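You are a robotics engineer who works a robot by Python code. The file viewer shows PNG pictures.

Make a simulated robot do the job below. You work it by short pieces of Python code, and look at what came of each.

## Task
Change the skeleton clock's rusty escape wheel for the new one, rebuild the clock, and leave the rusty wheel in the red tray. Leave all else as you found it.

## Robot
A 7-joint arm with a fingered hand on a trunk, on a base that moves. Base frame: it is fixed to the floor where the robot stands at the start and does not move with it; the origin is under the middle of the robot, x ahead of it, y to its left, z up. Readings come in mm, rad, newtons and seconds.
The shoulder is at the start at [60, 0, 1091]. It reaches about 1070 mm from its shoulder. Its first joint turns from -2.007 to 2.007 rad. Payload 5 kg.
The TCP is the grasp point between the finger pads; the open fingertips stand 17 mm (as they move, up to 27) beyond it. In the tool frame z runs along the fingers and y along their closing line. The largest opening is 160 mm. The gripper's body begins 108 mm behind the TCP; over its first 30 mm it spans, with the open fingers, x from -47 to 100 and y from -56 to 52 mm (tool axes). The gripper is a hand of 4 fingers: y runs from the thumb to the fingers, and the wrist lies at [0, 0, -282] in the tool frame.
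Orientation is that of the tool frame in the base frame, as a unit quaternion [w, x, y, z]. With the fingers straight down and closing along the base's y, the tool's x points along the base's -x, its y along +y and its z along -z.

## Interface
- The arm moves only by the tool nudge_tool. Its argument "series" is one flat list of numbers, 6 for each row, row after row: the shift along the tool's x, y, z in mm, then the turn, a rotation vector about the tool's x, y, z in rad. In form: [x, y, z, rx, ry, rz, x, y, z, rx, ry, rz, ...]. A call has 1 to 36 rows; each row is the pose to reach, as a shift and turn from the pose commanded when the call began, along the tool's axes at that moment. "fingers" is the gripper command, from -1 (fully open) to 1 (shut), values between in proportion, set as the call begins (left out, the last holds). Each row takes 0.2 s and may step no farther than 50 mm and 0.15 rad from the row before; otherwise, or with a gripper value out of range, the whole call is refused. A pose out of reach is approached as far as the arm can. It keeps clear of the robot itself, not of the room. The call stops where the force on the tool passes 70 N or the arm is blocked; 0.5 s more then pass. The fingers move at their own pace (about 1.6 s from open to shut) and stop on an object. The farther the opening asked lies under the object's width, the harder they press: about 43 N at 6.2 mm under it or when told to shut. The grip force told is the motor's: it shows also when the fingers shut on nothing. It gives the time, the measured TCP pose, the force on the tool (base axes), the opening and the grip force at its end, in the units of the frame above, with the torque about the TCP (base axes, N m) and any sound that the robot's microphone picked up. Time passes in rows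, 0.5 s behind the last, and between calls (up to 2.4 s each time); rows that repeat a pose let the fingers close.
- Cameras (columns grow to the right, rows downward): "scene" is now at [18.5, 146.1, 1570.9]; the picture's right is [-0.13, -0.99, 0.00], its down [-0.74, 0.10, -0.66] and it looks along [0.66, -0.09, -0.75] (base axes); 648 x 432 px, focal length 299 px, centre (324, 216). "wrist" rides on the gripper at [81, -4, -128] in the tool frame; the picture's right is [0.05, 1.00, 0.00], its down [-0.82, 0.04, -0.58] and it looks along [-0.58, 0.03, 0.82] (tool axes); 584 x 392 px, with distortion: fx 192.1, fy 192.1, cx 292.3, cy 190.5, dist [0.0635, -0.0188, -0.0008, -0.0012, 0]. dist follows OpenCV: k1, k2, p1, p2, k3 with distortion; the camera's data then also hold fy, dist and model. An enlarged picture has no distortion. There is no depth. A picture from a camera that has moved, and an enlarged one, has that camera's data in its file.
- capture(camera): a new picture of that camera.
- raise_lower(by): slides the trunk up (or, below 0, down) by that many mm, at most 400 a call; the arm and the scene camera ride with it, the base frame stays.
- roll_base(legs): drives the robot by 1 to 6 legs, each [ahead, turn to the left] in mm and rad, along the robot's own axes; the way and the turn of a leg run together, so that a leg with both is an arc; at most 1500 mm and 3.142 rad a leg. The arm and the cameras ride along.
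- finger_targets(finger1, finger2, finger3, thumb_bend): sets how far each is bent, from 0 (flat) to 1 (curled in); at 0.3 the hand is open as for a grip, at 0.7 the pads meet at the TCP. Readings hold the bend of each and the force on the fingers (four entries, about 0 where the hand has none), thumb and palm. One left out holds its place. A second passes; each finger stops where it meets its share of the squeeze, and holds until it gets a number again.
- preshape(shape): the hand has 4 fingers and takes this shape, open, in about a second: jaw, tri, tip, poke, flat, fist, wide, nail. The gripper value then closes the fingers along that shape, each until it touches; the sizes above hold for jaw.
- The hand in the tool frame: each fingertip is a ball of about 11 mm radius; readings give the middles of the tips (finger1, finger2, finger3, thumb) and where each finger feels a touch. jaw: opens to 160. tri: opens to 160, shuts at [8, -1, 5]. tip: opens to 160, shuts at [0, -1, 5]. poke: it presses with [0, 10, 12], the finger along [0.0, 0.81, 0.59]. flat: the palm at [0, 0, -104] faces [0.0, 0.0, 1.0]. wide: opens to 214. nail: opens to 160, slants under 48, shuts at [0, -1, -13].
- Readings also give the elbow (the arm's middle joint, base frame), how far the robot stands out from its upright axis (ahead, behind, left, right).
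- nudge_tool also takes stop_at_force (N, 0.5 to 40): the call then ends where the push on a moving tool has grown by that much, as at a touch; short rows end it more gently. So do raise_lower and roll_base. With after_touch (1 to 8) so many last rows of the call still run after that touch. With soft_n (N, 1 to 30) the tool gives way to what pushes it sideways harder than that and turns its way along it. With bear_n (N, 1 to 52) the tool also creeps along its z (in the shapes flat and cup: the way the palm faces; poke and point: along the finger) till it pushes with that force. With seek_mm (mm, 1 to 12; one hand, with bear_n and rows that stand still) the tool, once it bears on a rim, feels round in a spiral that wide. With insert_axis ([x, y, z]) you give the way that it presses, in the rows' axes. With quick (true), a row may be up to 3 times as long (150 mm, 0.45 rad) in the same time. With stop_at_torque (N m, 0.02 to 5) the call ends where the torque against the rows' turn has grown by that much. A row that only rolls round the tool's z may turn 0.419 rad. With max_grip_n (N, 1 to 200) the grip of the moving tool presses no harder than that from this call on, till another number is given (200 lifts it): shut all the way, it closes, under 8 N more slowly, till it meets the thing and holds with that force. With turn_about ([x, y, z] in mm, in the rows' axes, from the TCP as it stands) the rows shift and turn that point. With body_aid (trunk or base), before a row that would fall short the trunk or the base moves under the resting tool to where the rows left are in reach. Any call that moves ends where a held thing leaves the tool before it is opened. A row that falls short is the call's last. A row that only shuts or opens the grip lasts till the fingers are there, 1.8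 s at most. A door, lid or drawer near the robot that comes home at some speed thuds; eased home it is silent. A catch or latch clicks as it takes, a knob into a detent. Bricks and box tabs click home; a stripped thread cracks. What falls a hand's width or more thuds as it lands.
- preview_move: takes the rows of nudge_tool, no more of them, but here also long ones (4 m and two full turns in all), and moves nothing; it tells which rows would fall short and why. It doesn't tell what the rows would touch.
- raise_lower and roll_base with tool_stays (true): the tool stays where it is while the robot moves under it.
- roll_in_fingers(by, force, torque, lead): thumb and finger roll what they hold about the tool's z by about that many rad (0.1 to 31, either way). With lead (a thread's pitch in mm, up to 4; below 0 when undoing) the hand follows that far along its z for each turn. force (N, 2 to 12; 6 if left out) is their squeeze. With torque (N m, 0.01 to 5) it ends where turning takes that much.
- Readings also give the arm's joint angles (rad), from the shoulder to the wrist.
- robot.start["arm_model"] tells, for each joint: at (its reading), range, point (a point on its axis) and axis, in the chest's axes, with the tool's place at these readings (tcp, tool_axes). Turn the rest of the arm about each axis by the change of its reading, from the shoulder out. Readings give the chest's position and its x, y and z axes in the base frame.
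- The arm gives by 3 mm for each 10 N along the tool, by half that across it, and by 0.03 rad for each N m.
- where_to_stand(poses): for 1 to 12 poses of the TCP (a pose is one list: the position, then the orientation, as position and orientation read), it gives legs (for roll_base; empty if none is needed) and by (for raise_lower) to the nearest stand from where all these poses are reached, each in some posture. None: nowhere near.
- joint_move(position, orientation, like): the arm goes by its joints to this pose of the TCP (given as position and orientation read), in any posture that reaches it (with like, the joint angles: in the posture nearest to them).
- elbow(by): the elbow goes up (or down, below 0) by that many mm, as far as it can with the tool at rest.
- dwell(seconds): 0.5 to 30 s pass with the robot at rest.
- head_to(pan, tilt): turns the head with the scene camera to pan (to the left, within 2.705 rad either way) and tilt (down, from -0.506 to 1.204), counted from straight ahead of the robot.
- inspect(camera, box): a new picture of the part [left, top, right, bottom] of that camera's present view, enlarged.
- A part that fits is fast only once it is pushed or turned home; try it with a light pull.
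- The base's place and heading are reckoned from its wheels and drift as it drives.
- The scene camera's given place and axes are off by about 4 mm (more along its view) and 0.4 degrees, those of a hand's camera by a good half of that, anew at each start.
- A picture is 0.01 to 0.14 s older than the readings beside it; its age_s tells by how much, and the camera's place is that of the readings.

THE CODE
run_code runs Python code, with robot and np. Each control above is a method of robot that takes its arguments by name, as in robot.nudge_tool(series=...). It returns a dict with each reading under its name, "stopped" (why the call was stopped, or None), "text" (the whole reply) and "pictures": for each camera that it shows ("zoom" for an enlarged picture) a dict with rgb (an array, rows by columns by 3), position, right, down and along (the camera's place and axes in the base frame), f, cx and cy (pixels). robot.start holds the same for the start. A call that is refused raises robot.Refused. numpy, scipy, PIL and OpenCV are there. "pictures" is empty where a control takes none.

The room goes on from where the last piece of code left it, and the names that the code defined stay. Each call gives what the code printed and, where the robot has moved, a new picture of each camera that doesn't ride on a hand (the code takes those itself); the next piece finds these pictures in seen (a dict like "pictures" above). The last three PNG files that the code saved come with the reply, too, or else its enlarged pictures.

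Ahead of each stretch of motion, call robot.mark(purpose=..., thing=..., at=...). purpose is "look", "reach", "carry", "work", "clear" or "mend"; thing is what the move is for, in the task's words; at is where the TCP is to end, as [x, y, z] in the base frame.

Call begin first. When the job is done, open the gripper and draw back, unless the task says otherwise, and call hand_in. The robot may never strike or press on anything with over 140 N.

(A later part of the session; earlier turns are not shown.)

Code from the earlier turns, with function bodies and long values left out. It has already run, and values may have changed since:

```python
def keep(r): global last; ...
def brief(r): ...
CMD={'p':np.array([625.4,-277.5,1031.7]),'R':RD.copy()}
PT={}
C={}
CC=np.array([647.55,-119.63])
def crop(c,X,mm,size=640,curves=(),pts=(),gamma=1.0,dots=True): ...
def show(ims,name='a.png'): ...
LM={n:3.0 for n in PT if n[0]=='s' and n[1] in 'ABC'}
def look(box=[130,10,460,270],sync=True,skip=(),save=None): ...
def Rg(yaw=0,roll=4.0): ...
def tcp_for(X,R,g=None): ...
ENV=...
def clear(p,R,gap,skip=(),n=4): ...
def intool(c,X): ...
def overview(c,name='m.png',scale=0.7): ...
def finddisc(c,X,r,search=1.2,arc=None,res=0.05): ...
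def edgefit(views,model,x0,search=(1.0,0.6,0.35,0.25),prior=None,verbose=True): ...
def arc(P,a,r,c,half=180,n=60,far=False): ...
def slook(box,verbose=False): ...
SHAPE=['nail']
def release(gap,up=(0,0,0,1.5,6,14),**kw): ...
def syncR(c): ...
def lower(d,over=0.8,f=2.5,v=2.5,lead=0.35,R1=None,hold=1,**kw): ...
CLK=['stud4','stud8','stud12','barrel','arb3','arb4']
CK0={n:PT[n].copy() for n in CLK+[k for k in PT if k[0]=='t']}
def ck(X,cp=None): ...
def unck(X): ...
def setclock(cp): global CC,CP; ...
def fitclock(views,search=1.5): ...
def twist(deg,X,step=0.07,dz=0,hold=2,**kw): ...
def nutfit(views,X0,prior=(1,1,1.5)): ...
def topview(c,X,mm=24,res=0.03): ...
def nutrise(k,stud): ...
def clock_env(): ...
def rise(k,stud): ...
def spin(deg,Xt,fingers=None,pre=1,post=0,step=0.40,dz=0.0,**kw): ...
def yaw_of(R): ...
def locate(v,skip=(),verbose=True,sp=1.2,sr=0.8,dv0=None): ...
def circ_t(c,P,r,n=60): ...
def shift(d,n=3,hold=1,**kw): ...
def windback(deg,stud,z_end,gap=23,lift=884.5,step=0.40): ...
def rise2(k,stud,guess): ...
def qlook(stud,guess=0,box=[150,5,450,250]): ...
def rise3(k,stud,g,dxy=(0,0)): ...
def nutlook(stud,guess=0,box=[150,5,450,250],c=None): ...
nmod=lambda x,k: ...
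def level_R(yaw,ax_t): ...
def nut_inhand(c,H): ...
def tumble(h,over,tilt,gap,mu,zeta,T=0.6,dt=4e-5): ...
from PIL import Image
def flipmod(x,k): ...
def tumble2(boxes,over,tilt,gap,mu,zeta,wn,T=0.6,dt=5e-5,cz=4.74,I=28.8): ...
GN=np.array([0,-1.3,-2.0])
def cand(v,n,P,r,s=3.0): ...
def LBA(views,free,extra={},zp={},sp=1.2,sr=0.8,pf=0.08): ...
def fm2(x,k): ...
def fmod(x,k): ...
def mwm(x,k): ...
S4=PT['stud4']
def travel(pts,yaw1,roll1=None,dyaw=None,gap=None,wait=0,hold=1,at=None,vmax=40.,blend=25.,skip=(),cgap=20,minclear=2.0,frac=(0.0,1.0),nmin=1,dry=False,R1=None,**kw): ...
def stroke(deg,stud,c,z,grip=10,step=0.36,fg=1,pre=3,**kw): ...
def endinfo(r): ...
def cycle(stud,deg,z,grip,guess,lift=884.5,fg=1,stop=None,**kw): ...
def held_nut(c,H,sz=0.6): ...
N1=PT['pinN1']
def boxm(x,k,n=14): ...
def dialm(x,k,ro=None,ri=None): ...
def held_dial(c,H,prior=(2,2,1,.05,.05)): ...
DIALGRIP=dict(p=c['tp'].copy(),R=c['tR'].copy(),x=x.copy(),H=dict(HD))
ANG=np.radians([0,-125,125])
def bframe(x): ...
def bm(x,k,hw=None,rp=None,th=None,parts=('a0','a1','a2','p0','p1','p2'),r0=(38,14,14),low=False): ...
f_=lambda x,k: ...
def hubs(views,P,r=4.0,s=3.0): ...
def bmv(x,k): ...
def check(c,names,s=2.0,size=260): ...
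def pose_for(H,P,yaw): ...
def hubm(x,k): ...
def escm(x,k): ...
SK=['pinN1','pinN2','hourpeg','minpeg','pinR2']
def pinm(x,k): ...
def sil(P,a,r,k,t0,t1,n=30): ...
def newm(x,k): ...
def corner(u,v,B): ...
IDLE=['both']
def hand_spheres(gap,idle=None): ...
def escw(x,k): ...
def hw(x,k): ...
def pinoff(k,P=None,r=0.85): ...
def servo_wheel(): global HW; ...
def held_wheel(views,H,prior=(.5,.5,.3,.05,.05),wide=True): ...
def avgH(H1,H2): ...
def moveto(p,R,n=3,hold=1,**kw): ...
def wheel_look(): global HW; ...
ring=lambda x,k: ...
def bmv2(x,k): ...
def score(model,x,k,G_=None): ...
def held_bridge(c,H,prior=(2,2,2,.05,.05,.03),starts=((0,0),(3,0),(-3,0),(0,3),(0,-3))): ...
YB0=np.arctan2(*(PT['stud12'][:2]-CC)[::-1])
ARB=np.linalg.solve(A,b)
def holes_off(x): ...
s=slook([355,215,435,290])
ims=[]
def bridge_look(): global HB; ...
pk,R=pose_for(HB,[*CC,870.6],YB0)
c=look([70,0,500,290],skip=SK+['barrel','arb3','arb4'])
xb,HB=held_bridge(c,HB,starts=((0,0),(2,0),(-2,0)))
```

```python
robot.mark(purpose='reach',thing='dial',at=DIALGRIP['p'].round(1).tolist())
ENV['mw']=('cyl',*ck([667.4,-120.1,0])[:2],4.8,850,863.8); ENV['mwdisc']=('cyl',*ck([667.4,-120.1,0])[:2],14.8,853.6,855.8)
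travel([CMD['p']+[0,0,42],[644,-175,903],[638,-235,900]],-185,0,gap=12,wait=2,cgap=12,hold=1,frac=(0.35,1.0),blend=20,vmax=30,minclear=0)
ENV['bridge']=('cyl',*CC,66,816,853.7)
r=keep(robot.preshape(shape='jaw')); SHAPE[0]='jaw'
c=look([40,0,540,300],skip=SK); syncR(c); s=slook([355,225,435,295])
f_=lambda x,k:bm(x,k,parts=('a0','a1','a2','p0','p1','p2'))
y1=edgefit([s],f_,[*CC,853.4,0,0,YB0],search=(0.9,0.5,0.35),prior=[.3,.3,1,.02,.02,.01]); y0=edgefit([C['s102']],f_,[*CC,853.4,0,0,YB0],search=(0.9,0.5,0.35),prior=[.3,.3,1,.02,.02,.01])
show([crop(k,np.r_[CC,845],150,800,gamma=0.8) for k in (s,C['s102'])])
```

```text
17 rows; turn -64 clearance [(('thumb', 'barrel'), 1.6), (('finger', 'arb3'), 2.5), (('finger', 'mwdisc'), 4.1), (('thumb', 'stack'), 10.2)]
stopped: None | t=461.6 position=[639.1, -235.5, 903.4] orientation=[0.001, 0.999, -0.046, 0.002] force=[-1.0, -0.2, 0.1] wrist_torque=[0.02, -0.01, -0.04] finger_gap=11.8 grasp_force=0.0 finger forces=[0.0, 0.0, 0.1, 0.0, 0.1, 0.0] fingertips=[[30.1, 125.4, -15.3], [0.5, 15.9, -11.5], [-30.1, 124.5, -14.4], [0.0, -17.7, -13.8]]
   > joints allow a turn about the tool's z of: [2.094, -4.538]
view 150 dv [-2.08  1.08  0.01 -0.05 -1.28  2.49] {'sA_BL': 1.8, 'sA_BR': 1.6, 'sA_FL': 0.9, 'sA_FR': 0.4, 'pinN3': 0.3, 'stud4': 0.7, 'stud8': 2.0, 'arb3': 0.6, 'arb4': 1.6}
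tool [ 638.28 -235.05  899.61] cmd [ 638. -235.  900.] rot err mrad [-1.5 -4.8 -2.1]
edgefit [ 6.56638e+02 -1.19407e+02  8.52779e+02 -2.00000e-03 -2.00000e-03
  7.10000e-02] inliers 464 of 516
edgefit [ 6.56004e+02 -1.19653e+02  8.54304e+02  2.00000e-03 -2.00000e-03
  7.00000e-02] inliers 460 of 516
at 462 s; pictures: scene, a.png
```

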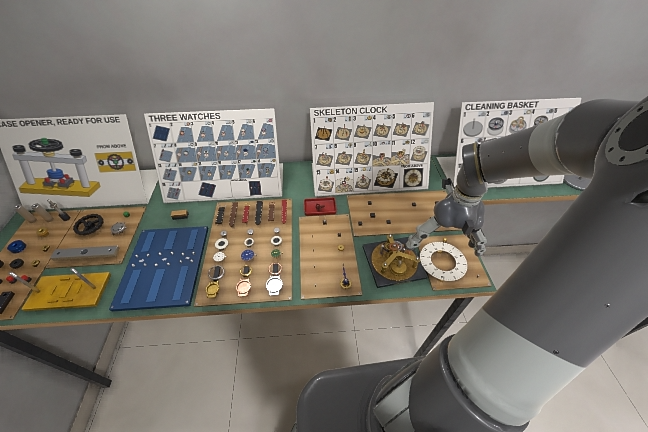

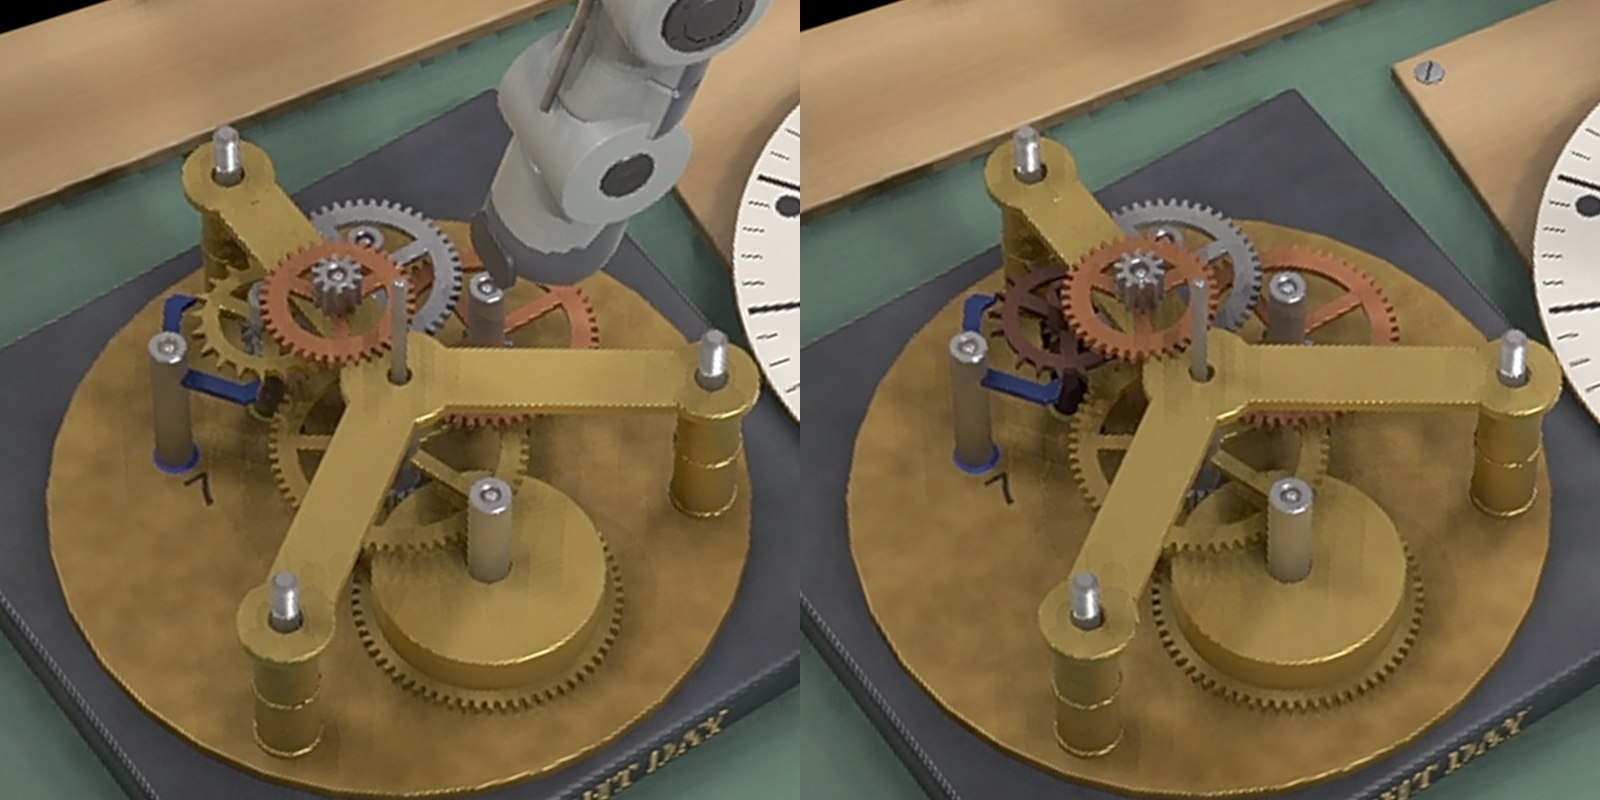

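```python
R=Rg(-255,0.5); pk=DIALGRIP['p'].copy()
travel([pk+[0,0,50],pk+[0,0,13]],-255,0.5,gap=146,cgap=146,hold=2,frac=(0,0.75),vmax=25,skip=('base',))
c=look([40,0,540,300],skip=SK+CLK); syncR(c)
def dial2(x,k,vis=None):
    """dial: outer edge of the white face, its inner edge, and the three hole marks"""
    P,Rb=bframe(x); out=[]; a=Rb[:,2]
    for lo,hi in vis or DVIS:
        q=np.radians(np.linspace(lo,hi,int((hi-lo)*1.2)))[:,None]; out.append(P+DG[0]*(Rb[:,0]*np.cos(q)+Rb[:,1]*np.sin(q)))
    q=np.radians(np.linspace(0,358,180))[:,None]; out.append(P+DG[1]*(Rb[:,0]*np.cos(q)+Rb[:,1]*np.sin(q)))
    for an in ANG: out.append(arc(P+DG[3]*(Rb@np.array([np.cos(an),np.sin(an),0])),a,DG[2],k,180,n=50))
    return out
DVIS=[(-45,70),(115,240)]; DG=[67.4,36.2,2.9,58.15]
x0=np.r_[DIALGRIP['x'][:3],0,0,YB0-np.radians(85)]
def free(x,k): DG[:]=x[6:10]; return dial2(x[:6],k)
y=edgefit([c,C[101]],free,np.r_[x0,DG],search=(1.2,0.7,0.4,0.3),prior=[2,2,1,.03,.03,.03,.5,.8,.4,.1]); DG[:]=y[6:]; print(np.degrees(y[3:6]))
xd=edgefit([c],dial2,y[:6],search=(0.6,0.4,0.3),prior=[1,1,1,.03,.03,.02]); show([crop(c,xd[:3],190,1000,dial2(xd,c),gamma=0.9)])
```

```text
16 rows; turn -70 clearance [(('finger', 'dialp'), 8.8), (('thumb', 'dialp'), 8.8), (('thumb', 'bridge'), 10.5), (('finger', 'pinN2'), 16.9)]
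stopped: None | t=465.8 position=[633.3, -262.0, 834.3] orientation=[0.003, 0.794, -0.608, -0.006] force=[0.3, 0.5, -0.3] wrist_torque=[-0.02, 0.01, 0.02] finger_gap=144.5 grasp_force=0.1 finger forces=[0.0, 0.0, 0.1, 0.0, 0.1, 0.0] fingertips=[[29.7, 83.4, 5.3], [-0.5, 83.0, 5.7], [-29.5, 83.7, 5.6], [-0.2, -85.2, 3.2]]
   > mean force: [0.01, -0.24, 0.13]
   > joints allow a turn about the tool's z of: [2.793, -5.76]
view 152 dv [ 1.    1.87  0.03 -0.32  0.06 -0.1 ] {'sA_FL': 0.2, 'sA_FR': 0.5, 'pinN3': 0.5}
tool [ 633.6  -262.04  833.01] cmd [ 634.31 -261.94  833.63] rot err mrad [4.9 5.6 1. ]
edgefit [ 6.35094e+02 -2.62527e+02  8.16086e+02 -2.00000e-03 -5.00000e-03
 -1.42100e+00  6.74320e+01  3.63050e+01  2.87000e+00  5.79030e+01] inliers 1229 of 1246
[ -0.11602021  -0.27284456 -81.3932227 ]
edgefit [ 6.35133e+02 -2.62559e+02  8.16204e+02 -1.00000e-03 -3.00000e-03
 -1.42100e+00] inliers 616 of 624
at 466 s; pictures: scene, a.png
```

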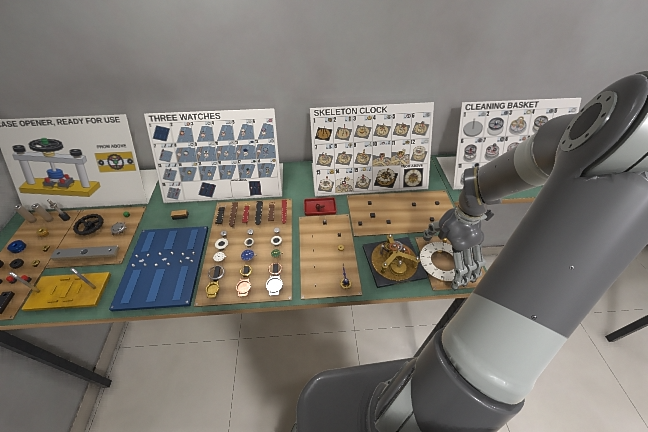

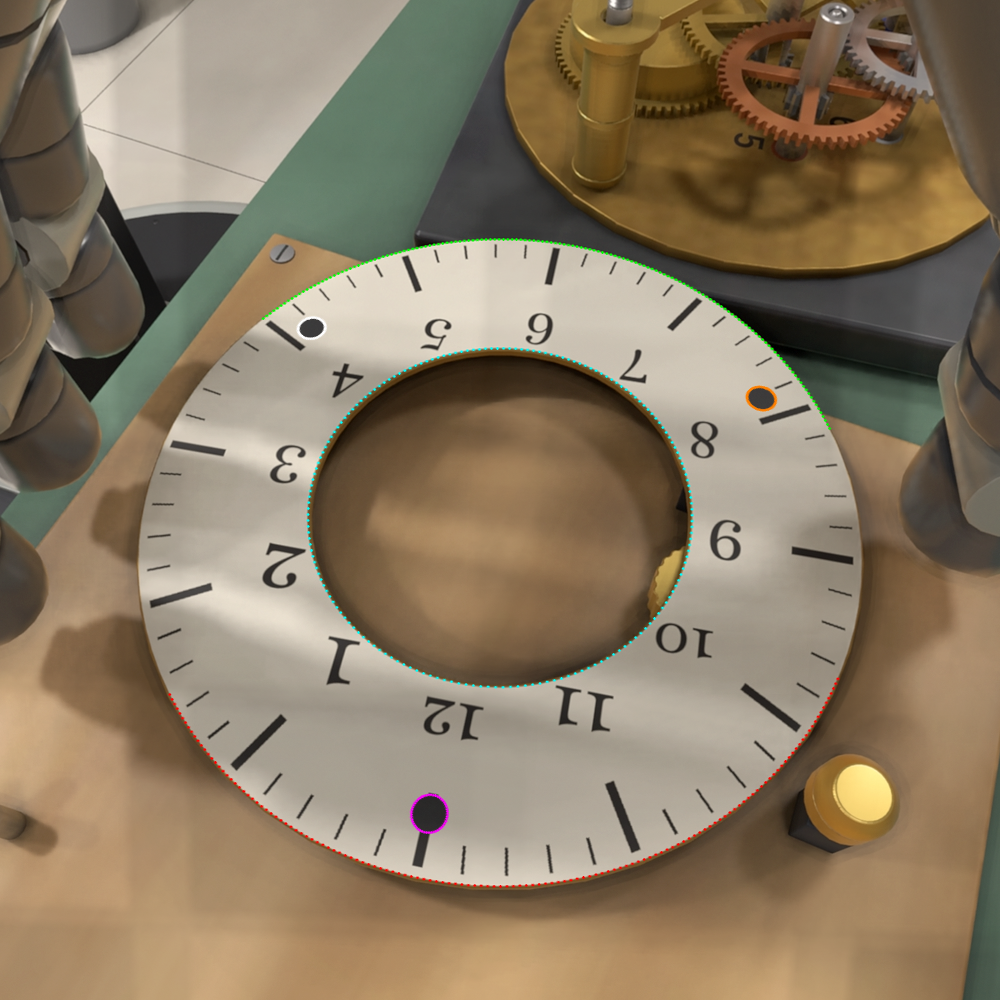

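```python
pk=tcp_for([*xd[:2],816.1],R,[0.1,-0.5,4.6]); r=lower(pk-CMD['p'],over=0,f=3,v=4,hold=0,R1=R)
c=look([40,0,540,300],skip=SK+CLK); syncR(c); xd=edgefit([c],dial2,xd,search=(0.8,0.4,0.3),prior=[1,1,1,.03,.03,.02]); T0=intool(c,xd[:3]); print('dial centre in tool',T0.round(2))
assert abs(T0[0])<1.6 and abs(T0[1]+0.5)<1.6 and 3.6<T0[2]<5.8
robot.mark(purpose='carry',thing='dial (back onto the studs)',at=[656.6,-120.3,860.2])
rows=[np.r_[CMD['R'].T@np.array([0,0,z]),0,0,0] for z in (0,0,0,0,0,1,4,9,14,17,18)]
r=keep(robot.nudge_tool(series=[float(x) for x in np.ravel(rows)],fingers=1,max_grip_n=12)); CMD['p']=CMD['p']+[0,0,18]; brief(r)
c=look([40,0,540,300],skip=SK+CLK); syncR(c)
def held_dial2(c,H,prior=(2,2,2,.05,.05,.03)):
    P=c['tp']+c['tR']@H['c']; Rb=c['tR']@H['R']; a=Rb[:,2]
    x=edgefit([c],dial2,np.r_[P,a[:2]/a[2],np.arctan2(Rb[1,0],Rb[0,0])],search=(2.0,1.2,0.6,0.4,0.3),prior=prior); P,Rb=bframe(x); H2=dict(c=intool(c,P),R=c['tR'].T@Rb)
    print('dial',x[:3].round(2),'tilt',np.degrees(x[3:5]).round(2),'yaw',np.degrees(x[5]).round(2),'| in tool',H2['c'].round(2)); return x,H2
xd,HD=held_dial2(c,dict(c=T0,R=c['tR'].T@bframe(xd)[1])); show([crop(c,xd[:3],190,900,dial2(xd,c),gamma=0.9)])
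```

```text
stopped: None | t=467.0 position=[635.3, -261.5, 823.4] orientation=[0.005, 0.794, -0.608, 0.001] force=[0.0, 0.5, 0.6] wrist_torque=[-0.01, 0.06, 0.02] finger_gap=144.5 grasp_force=0.0 finger forces=[0.0, 0.0, 0.0, 0.0, 0.0, 0.0] fingertips=[[29.7, 83.4, 5.3], [-0.5, 83.0, 5.7], [-29.5, 83.7, 5.6], [-0.2, -85.2, 3.2]]
   > joints allow a turn about the tool's z of: [2.618, -5.76]
view 153 dv [0.77 2.57 1.89 0.28 0.13 0.25] {'sA_FL': 0.3, 'sA_FR': 0.2, 'pinN3': 0.4}
tool [ 635.39 -260.9   821.36] cmd [ 634.66 -262.58  820.7 ] rot err mrad [-6.7 -2.4  2.5]
edgefit [ 6.35183e+02 -2.62465e+02  8.16186e+02 -2.00000e-03 -1.00000e-03
 -1.42000e+00] inliers 616 of 624
dial centre in tool [1.42 0.57 5.19]
stopped: None | t=469.8 position=[635.5, -262.1, 840.4] orientation=[0.005, 0.794, -0.608, 0.001] force=[-0.3, 0.2, -1.4] wrist_torque=[-0.01, 0.01, -0.04] finger_gap=124.8 grasp_force=12.2 finger forces=[4.7, 2.5, 5.0, 0.0, 11.8, 0.0] fingertips=[[29.9, 70.5, 5.7], [0.3, 75.7, 7.5], [-29.7, 68.4, 6.2], [0.3, -78.1, 4.9]]
   > touch: [[26.5, 62.3, 6.2], [-0.5, 67.2, 7.0], [-26.0, 60.9, 6.7], [0.1, -68.6, 5.0]]
   > joints allow a turn about the tool's z of: [2.793, -5.76]
view 154 dv [ 0.28  1.31 -1.22 -0.4   0.45 -0.34] {'sA_BL': 0.3, 'sA_FR': 0.7, 'pinN3': 1.1}
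tool [ 634.25 -261.53  837.12] cmd [ 635.39 -260.9   839.36] rot err mrad [ 1.6  1.8 -1. ]
edgefit [ 6.35280e+02 -2.62964e+02  8.31799e+02  0.00000e+00 -1.00000e-03
 -1.42300e+00] inliers 616 of 624
dial [ 635.28 -262.96  831.8 ] tilt [ 0.02 -0.06] yaw -81.56 | in tool [ 1.63 -0.68  5.32]
at 470 s; pictures: scene, a.png
```

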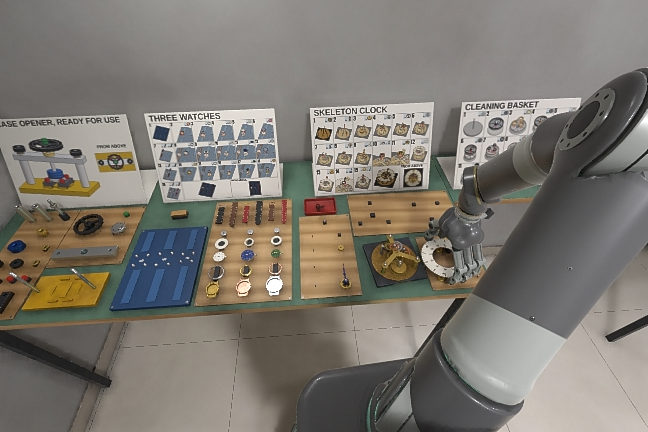

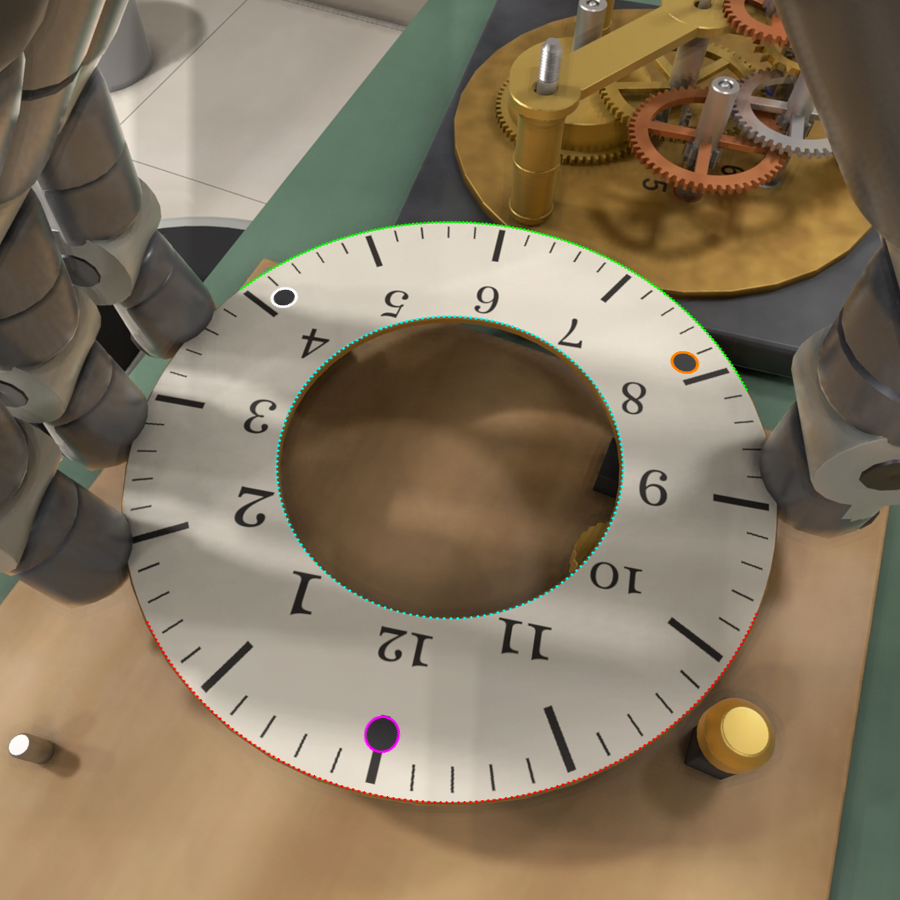

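```python
del ENV['dialp']
PT['arbtip']=np.r_[ARB[:2],881.45]; LM['arbtip']=0.85; CK0['arbtip']=unck(PT['arbtip']); CLK.append('arbtip')
pk,R=pose_for(HD,[*CC,871.0],YB0)
robot.mark(purpose='carry',thing='dial (back onto the studs)',at=(pk-[0,0,15.4]).round(1).tolist())
travel([CMD['p']+[2,6,66],pk+[0,0,27],pk],yaw_of(R)-360 if yaw_of(R)>70 else yaw_of(R),R1=R,cgap=124,hold=2,vmax=28,blend=20,frac=(0.15,0.8),skip=('base',))
SKD=['hourpeg','minpeg','pinN2','pinR2','stud4','stud8','stud12','arb4','arb3','barrel']
c=look([40,0,540,300],skip=SKD); syncR(c); xd,HD=held_dial2(c,HD); E=holes_off(xd)
ob=check(c,['sA_BL','sA_FL','pinR3','pinN1','arbtip','barrel','arb3','sC_FR','sB_FL']); overview(c,'m.png',0.5)
```

```text
21 rows; turn 85 clearance [(('thumb', 'bridge'), 6.8), (('finger', 'bridge'), 7.5), (('thumb', 'stack'), 8.5), (('finger', 'pinN2'), 13.5)]
stopped: None | t=474.1 position=[656.9, -123.2, 879.7] orientation=[0.001, 0.996, 0.088, 0.003] force=[-0.6, -0.1, -0.8] wrist_torque=[-0.01, -0.01, 0.02] finger_gap=124.7 grasp_force=12.4 finger forces=[4.9, 2.5, 5.1, 0.0, 11.8, 0.0] fingertips=[[29.9, 70.5, 5.7], [0.3, 75.7, 7.5], [-29.7, 68.4, 6.2], [0.3, -78.1, 4.9]]
   > mean force: [-0.02, -0.23, -0.65]
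   > touch: [[26.0, 61.9, 5.4], [-0.8, 66.9, 6.3], [-25.7, 60.6, 6.1], [0.4, -68.6, 5.1]]
   > joints allow a turn about the tool's z of: [4.189, -4.538]
view 155 dv [-0.9   2.64 -0.47  0.16 -0.22 -0.41] {'sA_BL': 0.4, 'pinR3': 0.6, 'arbtip': 1.0}
tool [ 656.92 -121.34  878.78] cmd [ 655.23 -120.51  876.32] rot err mrad [ 7.8  2.1 -8.4]
edgefit [ 6.58434e+02 -1.20359e+02  8.73329e+02  3.00000e-03 -8.00000e-03
  6.00000e-02] inliers 592 of 624
dial [ 658.43 -120.36  873.33] tilt [ 0.19 -0.45] yaw 3.43 | in tool [ 1.64 -0.7   5.46]
holes - studs [[1.72, -1.27, 7.52], [1.25, -0.58, 7.39], [2.04, -0.45, 8.16]]
sA_BL [-0.03 -0.08]; sA_FL [ 0.58 -0.46]; pinR3 [-0.09  0.04]; pinN1 [-1.77 -0.1 ]; arbtip [0.15 0.04]; barrel [0.31 0.5 ]; arb3 [0.34 0.07];
at 474 s; pictures: scene, a.png, m.png
```

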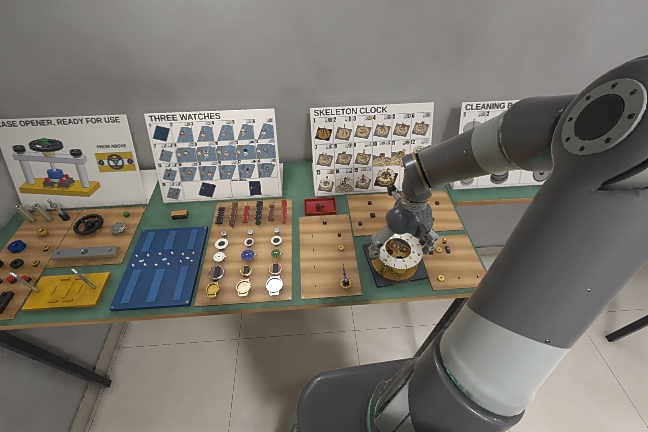

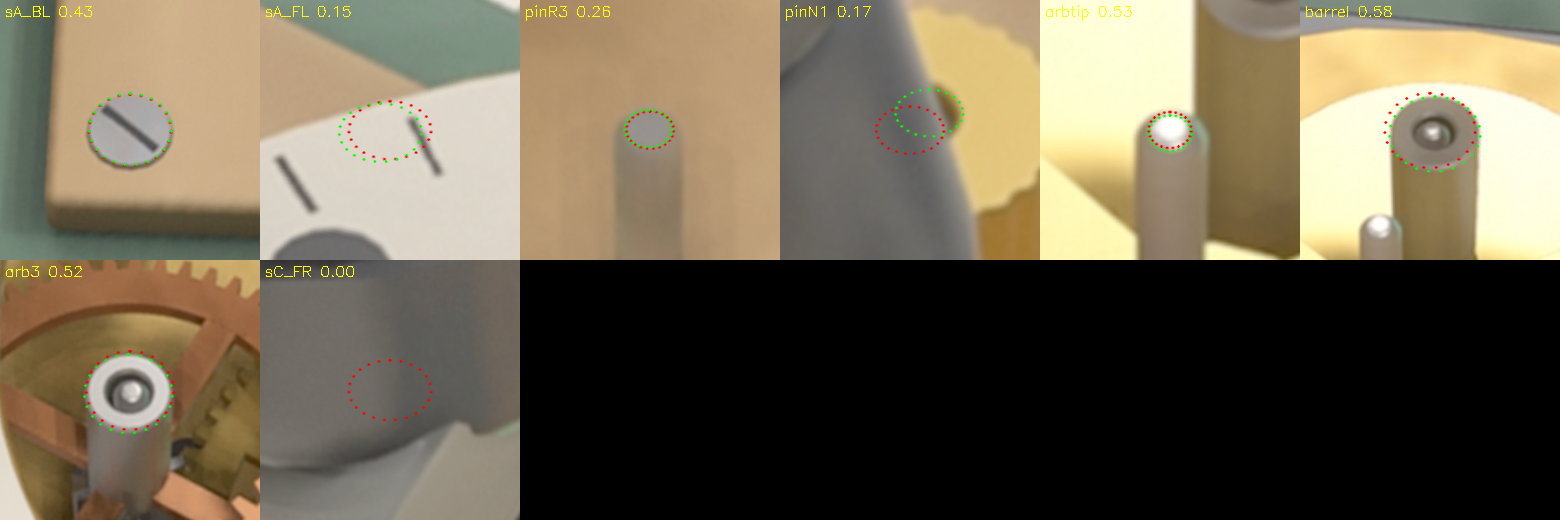

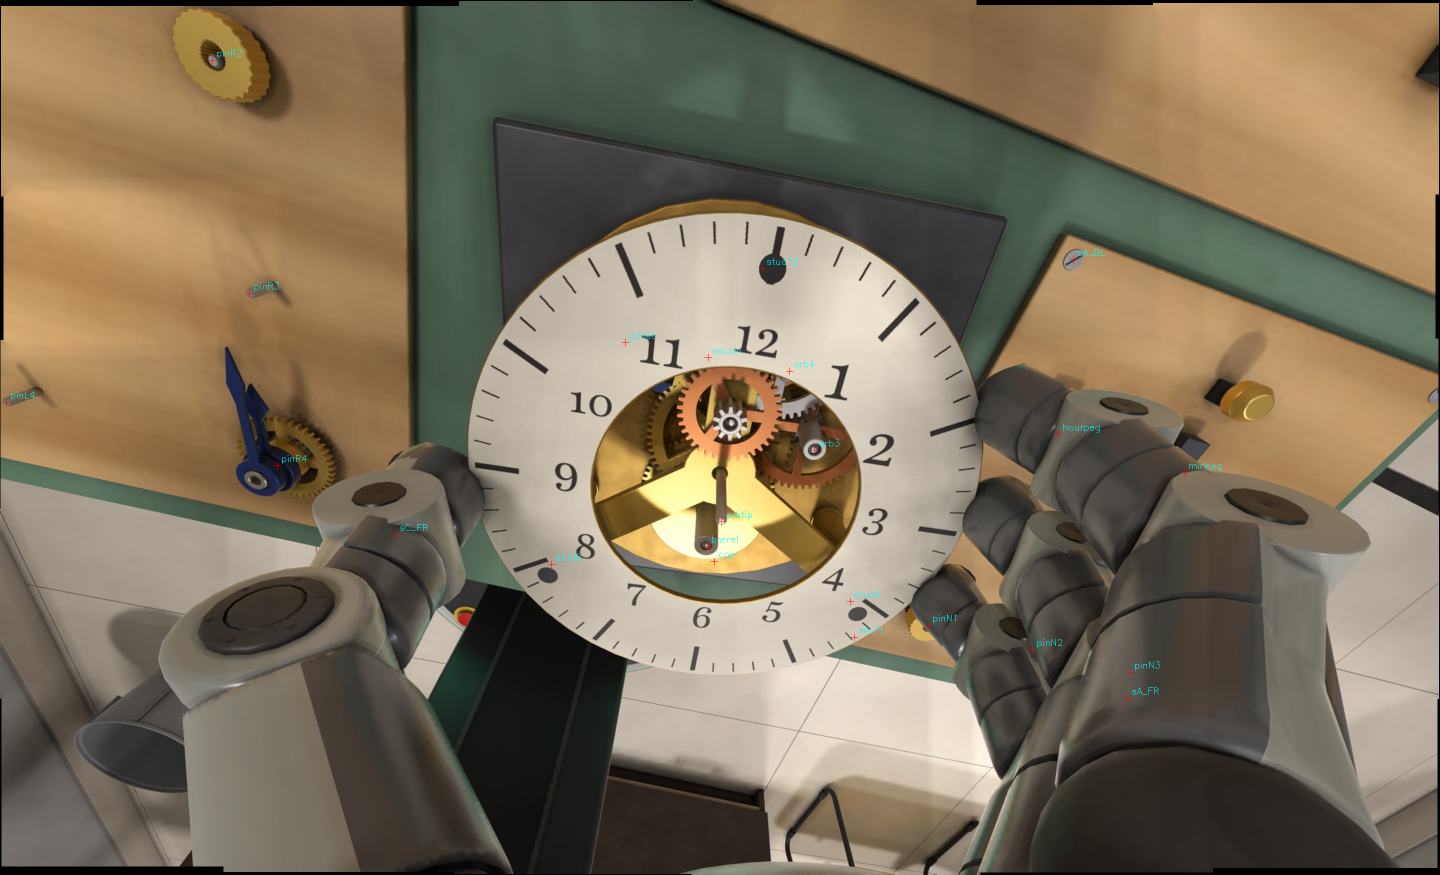

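```python
CD=CC+[0.1,0.15]; SKD+=['pinN1','sA_FL']
def dial_step(z,n=3):
    global HD
    pk,R=pose_for(HD,[*CD,z],YB0); moveto(pk,R,n=n,hold=1)
    c=look([40,0,540,300],skip=SKD); syncR(c); xd,HD=held_dial2(c,HD); E=holes_off(xd); return c,xd,np.abs(E[:,:2]-[0.1,0.15]).max()
c,xd,err=dial_step(869.6); print(err)
show([crop(c,xd[:3],190,700,dial2(xd,c),gamma=0.9)])
```

```text
view 156 dv [-0.47  2.44 -0.64  0.19 -0.22 -1.39] {'sA_BL': 0.4, 'pinR3': 0.8, 'arbtip': 0.8}
tool [ 655.06 -120.01  875.06] cmd [ 655.32 -120.38  875.06] rot err mrad [-2.6 -2.8  1.8]
edgefit [ 6.56602e+02 -1.19074e+02  8.69597e+02 -3.00000e-03  3.00000e-03
  7.00000e-02] inliers 591 of 624
dial [ 656.6  -119.07  869.6 ] tilt [-0.16  0.15] yaw 4.03 | in tool [ 1.63 -0.7   5.47]
holes - studs [[-0.15, 0.62, 4.1], [-0.06, 0.38, 3.99], [-0.27, 0.46, 3.73]]
0.4687190327241154
at 475 s; pictures: scene, a.png
```

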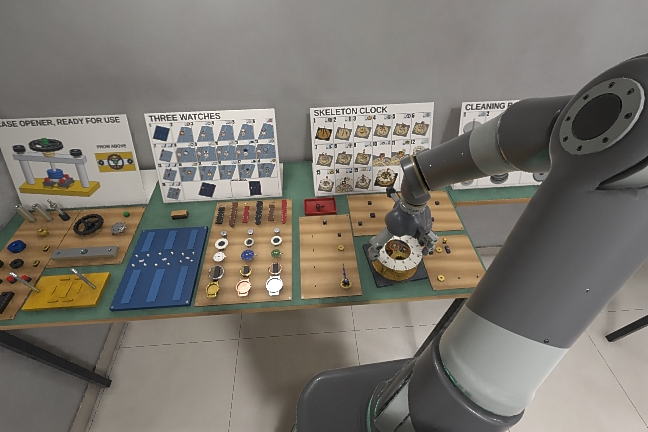

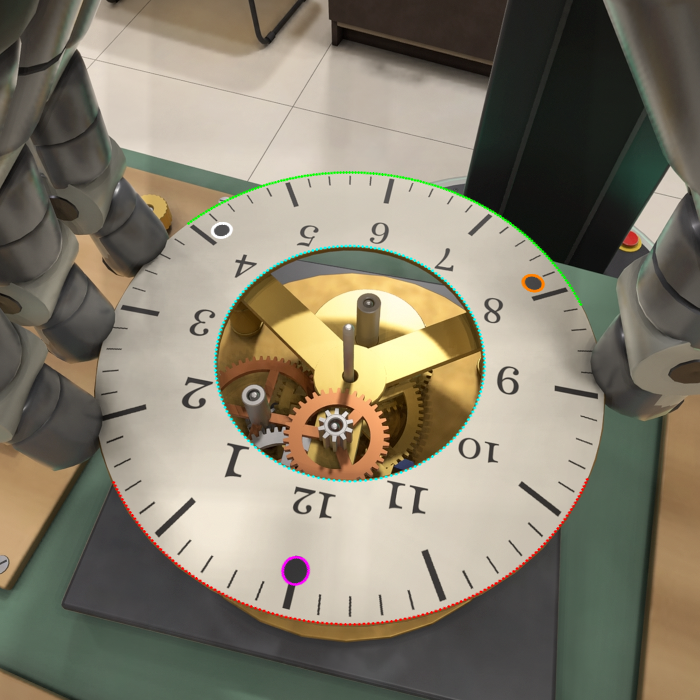

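```python
r=lower([0.25,-0.35,855.64-xd[2]],over=0.5,f=3.0,v=1.8,lead=0.12,hold=0)
c=look([40,0,540,300],skip=[n for n in SKD if not n.startswith('stud')]); syncR(c); xd,HD=held_dial2(c,HD); E=holes_off(xd)
show([crop(c,xd[:3],190,1000,dial2(xd,c),gamma=0.9)])
```

```text
stopped: None | t=477.5 position=[655.2, -122.0, 862.6] orientation=[0.007, 0.996, 0.094, 0.006] force=[0.3, -0.3, 1.9] wrist_torque=[0.1, 0.03, 0.02] finger_gap=124.2 grasp_force=12.4 finger forces=[5.0, 2.6, 5.0, 0.1, 11.7, 0.0] fingertips=[[29.9, 70.5, 5.7], [0.3, 75.7, 7.5], [-29.7, 68.4, 6.2], [0.3, -78.1, 4.9]]
   > touch: [[25.8, 62.2, 5.8], [-0.1, 66.6, 7.8], [-26.1, 61.4, 6.2], [-0.2, -67.5, 4.5]]
   > joints allow a turn about the tool's z of: [4.014, -4.538]
view 157 dv [-0.97  2.16  0.83  1.13  0.18 -0.45] {'sA_BL': 2.2, 'pinR3': 0.2, 'stud4': 0.7, 'stud8': 0.4, 'stud12': 1.0, 'arbtip': 0.9}
tool [ 654.97 -120.58  861.03] cmd [ 655.31 -120.36  860.6 ] rot err mrad [ 0.8 -1.  -1.3]
edgefit [ 6.56505e+02 -1.19613e+02  8.56019e+02  2.00000e-03 -1.00000e-03
  6.90000e-02] inliers 544 of 624
dial [ 656.51 -119.61  856.02] tilt [ 0.14 -0.08] yaw 3.95 | in tool [ 1.63 -0.73  5.02]
holes - studs [[-0.24, 0.0, -9.76], [-0.23, -0.11, -9.63], [-0.3, -0.03, -9.48]]
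at 477 s; pictures: scene, a.png
```

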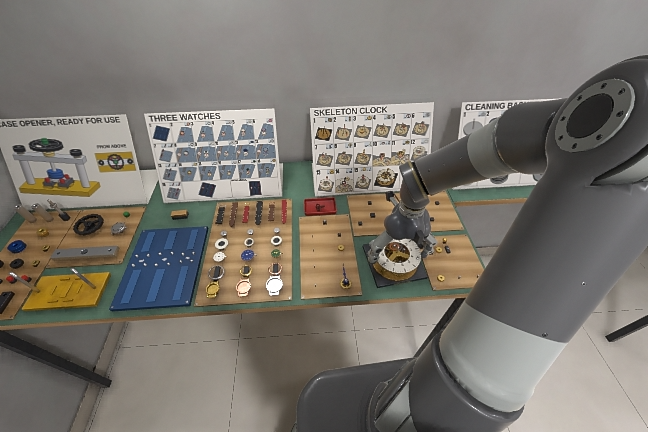

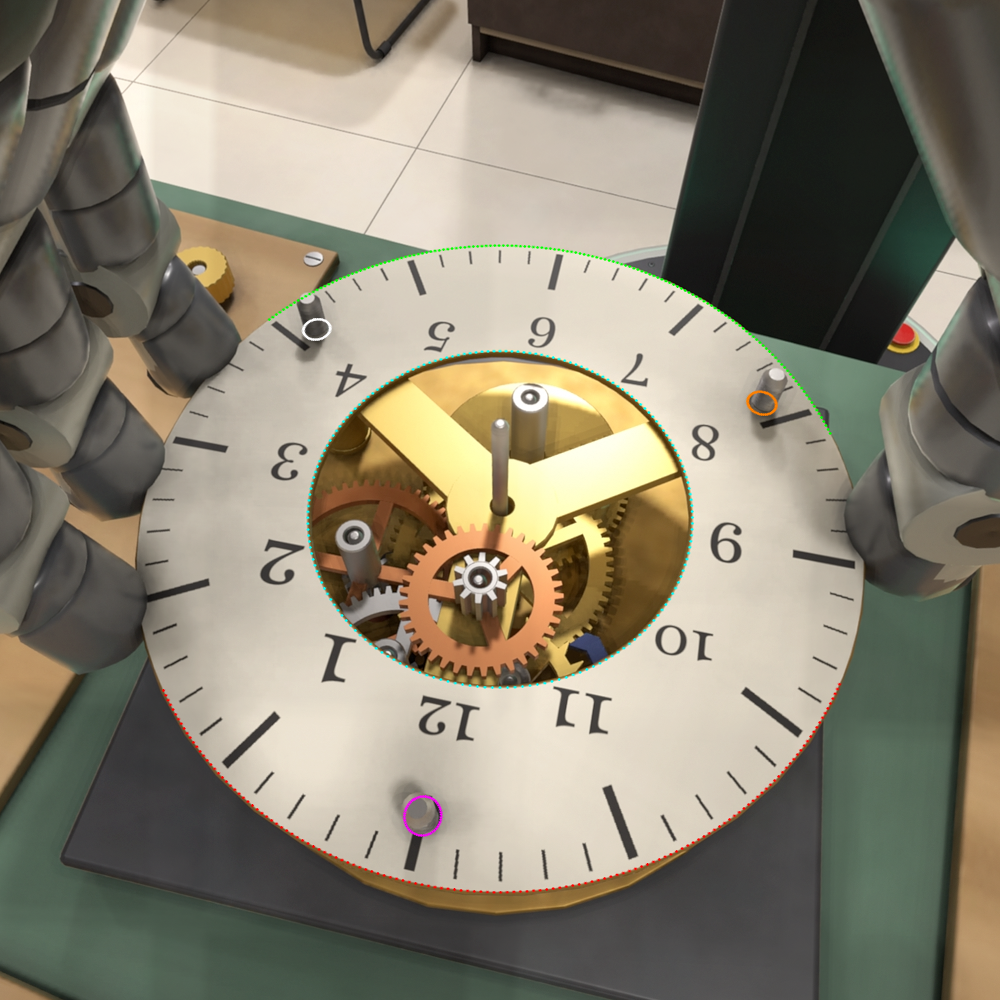

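```python
x97=edgefit([C[97]],dial2,[*CC,855.7,0,0,YB0],search=(1.0,0.6,0.4,0.3),prior=[2,2,2,.05,.05,.03])
robot.mark(purpose='clear',thing='dial',at=[655,-120,908])
del ENV['bridge']; ENV['dial']=('cyl',*CC,67.8,850,855.8)
release(146,up=(0,0,0,3,12,26,40,47))
R=Rg(-150,3); pk=tcp_for([*N1[:2],811.6],R,GN)
robot.mark(purpose='reach',thing="dial nut for 4 o'clock",at=pk.round(1).tolist())
r=keep(robot.preshape(shape='nail')); SHAPE[0]='nail'; IDLE[0]='half'; print(clear(pk,R,19,('nutC','pinN1','base')))
travel([[600,-205,905],pk+[0,0,45],pk+[0,0,9]],-150,3,gap=19,cgap=19,hold=2,frac=(0.1,0.7),blend=25,vmax=32,skip=('nutC','pinN1','base'))
SKN=['pinN1','pinR2','pinR4','arb4','arb3','barrel']
def rest_nut(c,P,sz=0.3):
    X,_=finddisc(c,np.r_[P[:2],813.5],3.04,3.0,res=0.07); x=edgefit([c],nmod,np.r_[X,0,0],search=(0.8,0.5,0.3),prior=(1,1,sz,.005,.005),verbose=False); print('nut',x[:3].round(2),'in tool',intool(c,x[:3]).round(2)); return x
c=look([70,0,500,290],skip=SKN); syncR(c); x=rest_nut(c,N1); show([crop(c,x[:3],50,600,nmod(x,c),gamma=0.8)])
```

```text
edgefit [ 6.56854e+02 -1.19998e+02  8.55929e+02  3.00000e-03 -2.00000e-03
  6.90000e-02] inliers 535 of 624
stopped: None | t=480.4 position=[655.2, -120.9, 909.4] orientation=[0.007, 0.996, 0.094, 0.007] force=[0.9, 0.2, -0.1] wrist_torque=[0.02, 0.06, -0.02] finger_gap=146.7 grasp_force=0.0 finger forces=[0.0, 0.0, 0.0, 0.0, 0.1, 0.1] fingertips=[[30.3, 83.2, 6.8], [-0.4, 83.1, 6.9], [-29.5, 84.5, 6.3], [-0.4, -85.2, 4.1]]
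   > joints allow a turn about the tool's z of: [1.92, -4.538]
[(('idle', 'minblk'), np.float64(5.3)), (('finger', 'pinN2'), np.float64(20.8)), (('idle', 'pinN3'), np.float64(22.7)), (('idle', 'nutA'), np.float64(27.4))]
12 rows; turn 19 clearance [(('idle', 'minblk'), 11.2), (('idle', 'pinN3'), 25.9), (('finger', 'pinN2'), 26.1), (('thumb', 'stack'), 28.6)]
stopped: None | t=484.2 position=[582.1, -237.4, 819.9] orientation=[0.029, 0.965, 0.26, 0.004] force=[-0.5, 0.2, 0.1] wrist_torque=[0.02, -0.01, 0.0] finger_gap=21.5 grasp_force=3.7 finger forces=[0.1, 0.0, 0.1, 0.0, 0.1, 0.0] fingertips=[[29.8, 119.9, -10.3], [0.6, 19.0, -11.6], [-30.1, 124.5, -15.0], [-0.1, -23.3, -13.6]]
   > mean force: [-0.47, -0.07, -0.39]
   > joints allow a turn about the tool's z of: [4.538, -4.189]
view 158 dv [-1.03  2.01  0.41  0.79 -1.07  0.4 ] {'sA_FR': 0.8, 'minpeg': 0.7, 'hourpeg': 3.0, 'stud4': 0.3}
tool [ 583.09 -236.45  818.3 ] cmd [ 582.41 -235.57  818.67] rot err mrad [-6.9  2.9  2. ]
nut [ 581.33 -235.38  812.98] in tool [-0.96 -2.11  5.21]
at 484 s; pictures: scene, a.png
```

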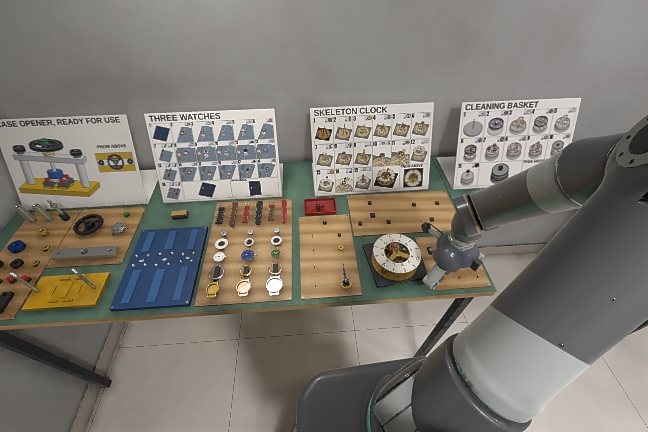

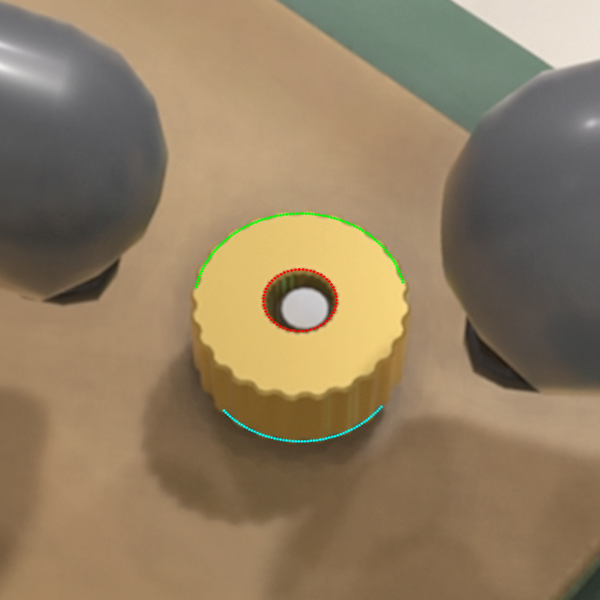

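```python
def pick_nut(c,x,R,thing,at):
    pk=tcp_for(x[:3],R,[0,-1.3,-4.2]); lower(pk-CMD['p'],over=0,f=2.5,v=3.5,R1=R,hold=0)
    c=look([70,0,500,290],skip=SKN); syncR(c); x=rest_nut(c,x); T0=intool(c,x[:3])
    if not(abs(T0[0])<1.5 and abs(T0[1]+1.3)<1.6 and -5.2<T0[2]<-3.3): shift(CMD['R']@(T0-[0,-1.3,-4.2]),n=2,hold=0); print('corrected'); T0=np.array([0,-1.3,-4.2])
    robot.mark(purpose='carry',thing=thing,at=at)
    rows=[np.r_[CMD['R'].T@np.array([0,0,z]),0,0,0] for z in (0,0,2,7,14,20,22)]
    r=keep(robot.nudge_tool(series=[float(v) for v in np.ravel(rows)],fingers=1,max_grip_n=6)); CMD['p']=CMD['p']+[0,0,22]; brief(r)
    c=look([70,0,500,290],skip=SKN); syncR(c); B,H,cu=held_nut(c,dict(top=np.array([T0[0],-1.3,T0[2]]),ax=c['tR'].T@np.array([0,0,1.])))
    show([crop(c,B+[0,0,6],40,600,cu,gamma=0.8)]); return c,H
c,HN=pick_nut(c,x,R,"dial nut (onto the stud at 4 o'clock)",[*S4[:2].round(1),865.5])
```

```text
stopped: None | t=485.5 position=[581.5, -238.0, 810.3] orientation=[0.025, 0.965, 0.26, 0.005] force=[-0.4, 0.6, -0.7] wrist_torque=[-0.02, 0.01, -0.02] finger_gap=18.7 grasp_force=0.0 finger forces=[0.0, 0.0, 0.0, 0.1, 0.1, 0.0] fingertips=[[30.0, 122.0, -11.9], [-0.2, 20.3, -12.4], [-29.7, 124.7, -14.7], [0.7, -22.8, -13.7]]
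   > joints allow a turn about the tool's z of: [4.538, -4.189]
view 159 dv [-0.53  1.72  0.11  0.24 -0.06 -0.78] {'sA_FR': 0.1, 'minpeg': 1.4, 'hourpeg': 0.6}
tool [ 581.32 -236.23  809.44] cmd [ 582.09 -236.69  808.85] rot err mrad [0.3 3.  2.5]
nut [ 581.26 -235.15  813.23] in tool [ 0.48 -0.77 -3.84]
stopped: None | t=487.8 position=[581.9, -237.2, 833.5] orientation=[0.026, 0.965, 0.26, 0.006] force=[-0.2, -0.5, -1.0] wrist_torque=[0.01, -0.01, 0.03] finger_gap=9.2 grasp_force=6.0 finger forces=[0.0, 4.7, 0.1, 0.0, 4.5, 0.0] fingertips=[[29.9, 104.0, 0.9], [-1.3, 13.7, -12.2], [-29.3, 99.0, 2.7], [-0.2, -18.1, -13.9]]
   > touch: [-, [0.8, 6.9, -2.9], -, [1.2, -9.5, -2.5]]
   > joints allow a turn about the tool's z of: [4.538, -4.014]
view 160 dv [-0.89  2.03  1.03  0.62 -2.77  0.8 ] {'sA_FL': 1.4, 'sA_FR': 0.2, 'minpeg': 0.7, 'hourpeg': 2.9, 'stud4': 0.7}
tool [ 581.99 -236.91  832.44] cmd [ 581.32 -236.23  831.44] rot err mrad [ 0.4 -3.  -1.1]
edgefit [ 5.82216e+02 -2.34673e+02  8.36859e+02 -6.00000e-03  1.00000e-02] inliers 168 of 245
top in tool [ 1.32 -1.59 -4.51] tilt [-0.4  0.6] bottom [ 582.28 -234.78  825.86]
at 488 s; pictures: scene, a.png
```

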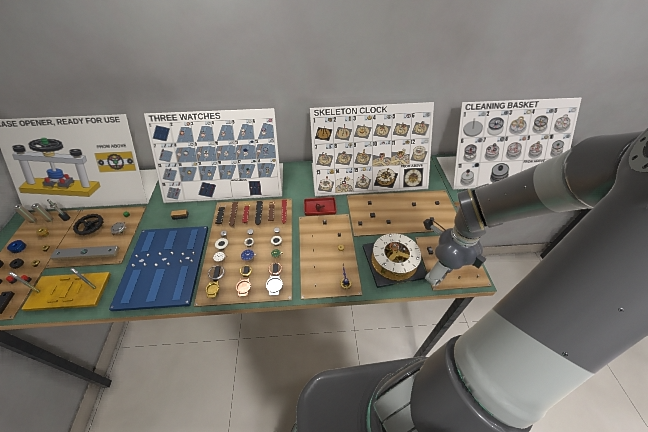

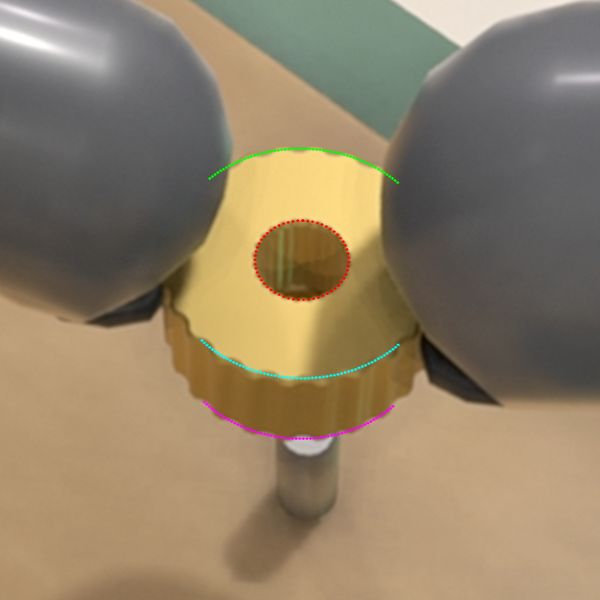

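```python
del ENV['nutC']; IDLE[0]='both'
def over_stud(stud,yaw,via,H,**kw):
    R=level_R(yaw,H['ax']); pk=tcp_for(PT[stud]+[0,0,3],R,H['bot']); print('at the seat',clear(pk-[0,0,10.5],R,10,(stud,'pillar'+stud[4:])))
    travel(via+[pk+[0,0,14],pk],yaw,R1=R,cgap=10,hold=2,skip=(stud,'pillar'+stud[4:]),**kw)
    return stud_look(stud,H)
def stud_look(stud,H,skip=()):
    c=look([70,0,500,290],skip=SKN+[stud]+list(skip)+[n for n in NUTON]); syncR(c); B,H,cu=held_nut(c,H,sz=0.3); print('bottom - stud',(B-PT[stud]).round(2))
    show([crop(c,B,44,700,cu+sil(PT[stud],np.array([0,0,1.]),2.45,c,5,10,20)+[arc(np.r_[PT[stud][:2],855.8],[0,0,1],2.45,c,90)],gamma=0.8)]); return c,B,H
NUTON=[]
c,B,HN=over_stud('stud4',-150,[CMD['p']+[3,6,48]],HN,vmax=30,blend=22)
```

```text
at the seat [(('thumb', 'dial'), np.float64(8.2)), (('finger', 'dial'), np.float64(10.1)), (('thumb', 'barrel'), np.float64(25.6)), (('thumb', 'stack'), np.float64(34.3))]
9 rows; turn 0 clearance [(('idle', 'minblk'), 14.2), (('thumb', 'dial'), 18.7), (('finger', 'dial'), 20.5), (('idle', 'pinN3'), 24.3)]
stopped: None | t=489.8 position=[627.4, -171.9, 877.4] orientation=[0.02, 0.966, 0.26, 0.008] force=[0.1, 0.4, -0.3] wrist_torque=[-0.01, -0.02, 0.01] finger_gap=9.2 grasp_force=6.0 finger forces=[0.0, 4.6, 0.1, 0.1, 4.5, 0.0] fingertips=[[29.9, 104.0, 0.9], [-1.3, 13.7, -12.2], [-29.3, 99.0, 2.7], [-0.2, -18.1, -13.9]]
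   > mean force: [0.21, -0.55, -0.05]
   > touch: [-, [-0.5, 7.0, -3.7], -, [1.1, -10.6, -3.0]]
   > joints allow a turn about the tool's z of: [4.712, -4.189]
view 161 dv [-0.75  2.15 -0.19  0.98  0.94 -0.24] {'sA_BL': 2.0, 'sA_FL': 0.3, 'sA_FR': 0.4, 'sC_FR': 0.9, 'pinN2': 0.5, 'pinN3': 0.4, 'minpeg': 1.1, 'hourpeg': 0.5, 'stud8': 1.3, 'arbtip': 2.1}
tool [ 627.29 -171.72  875.16] cmd [ 626.48 -171.51  875.21] rot err mrad [ 3.4 -4.8  0.1]
edgefit [ 6.27635e+02 -1.69442e+02  8.79844e+02 -1.00000e-02 -1.30000e-02] inliers 159 of 245
top in tool [ 1.47 -1.61 -4.74] tilt [-0.6 -0.7] bottom [ 627.74 -169.3   868.85]
bottom - stud [1.   0.01 3.19]
at 490 s; pictures: scene, a.png
```

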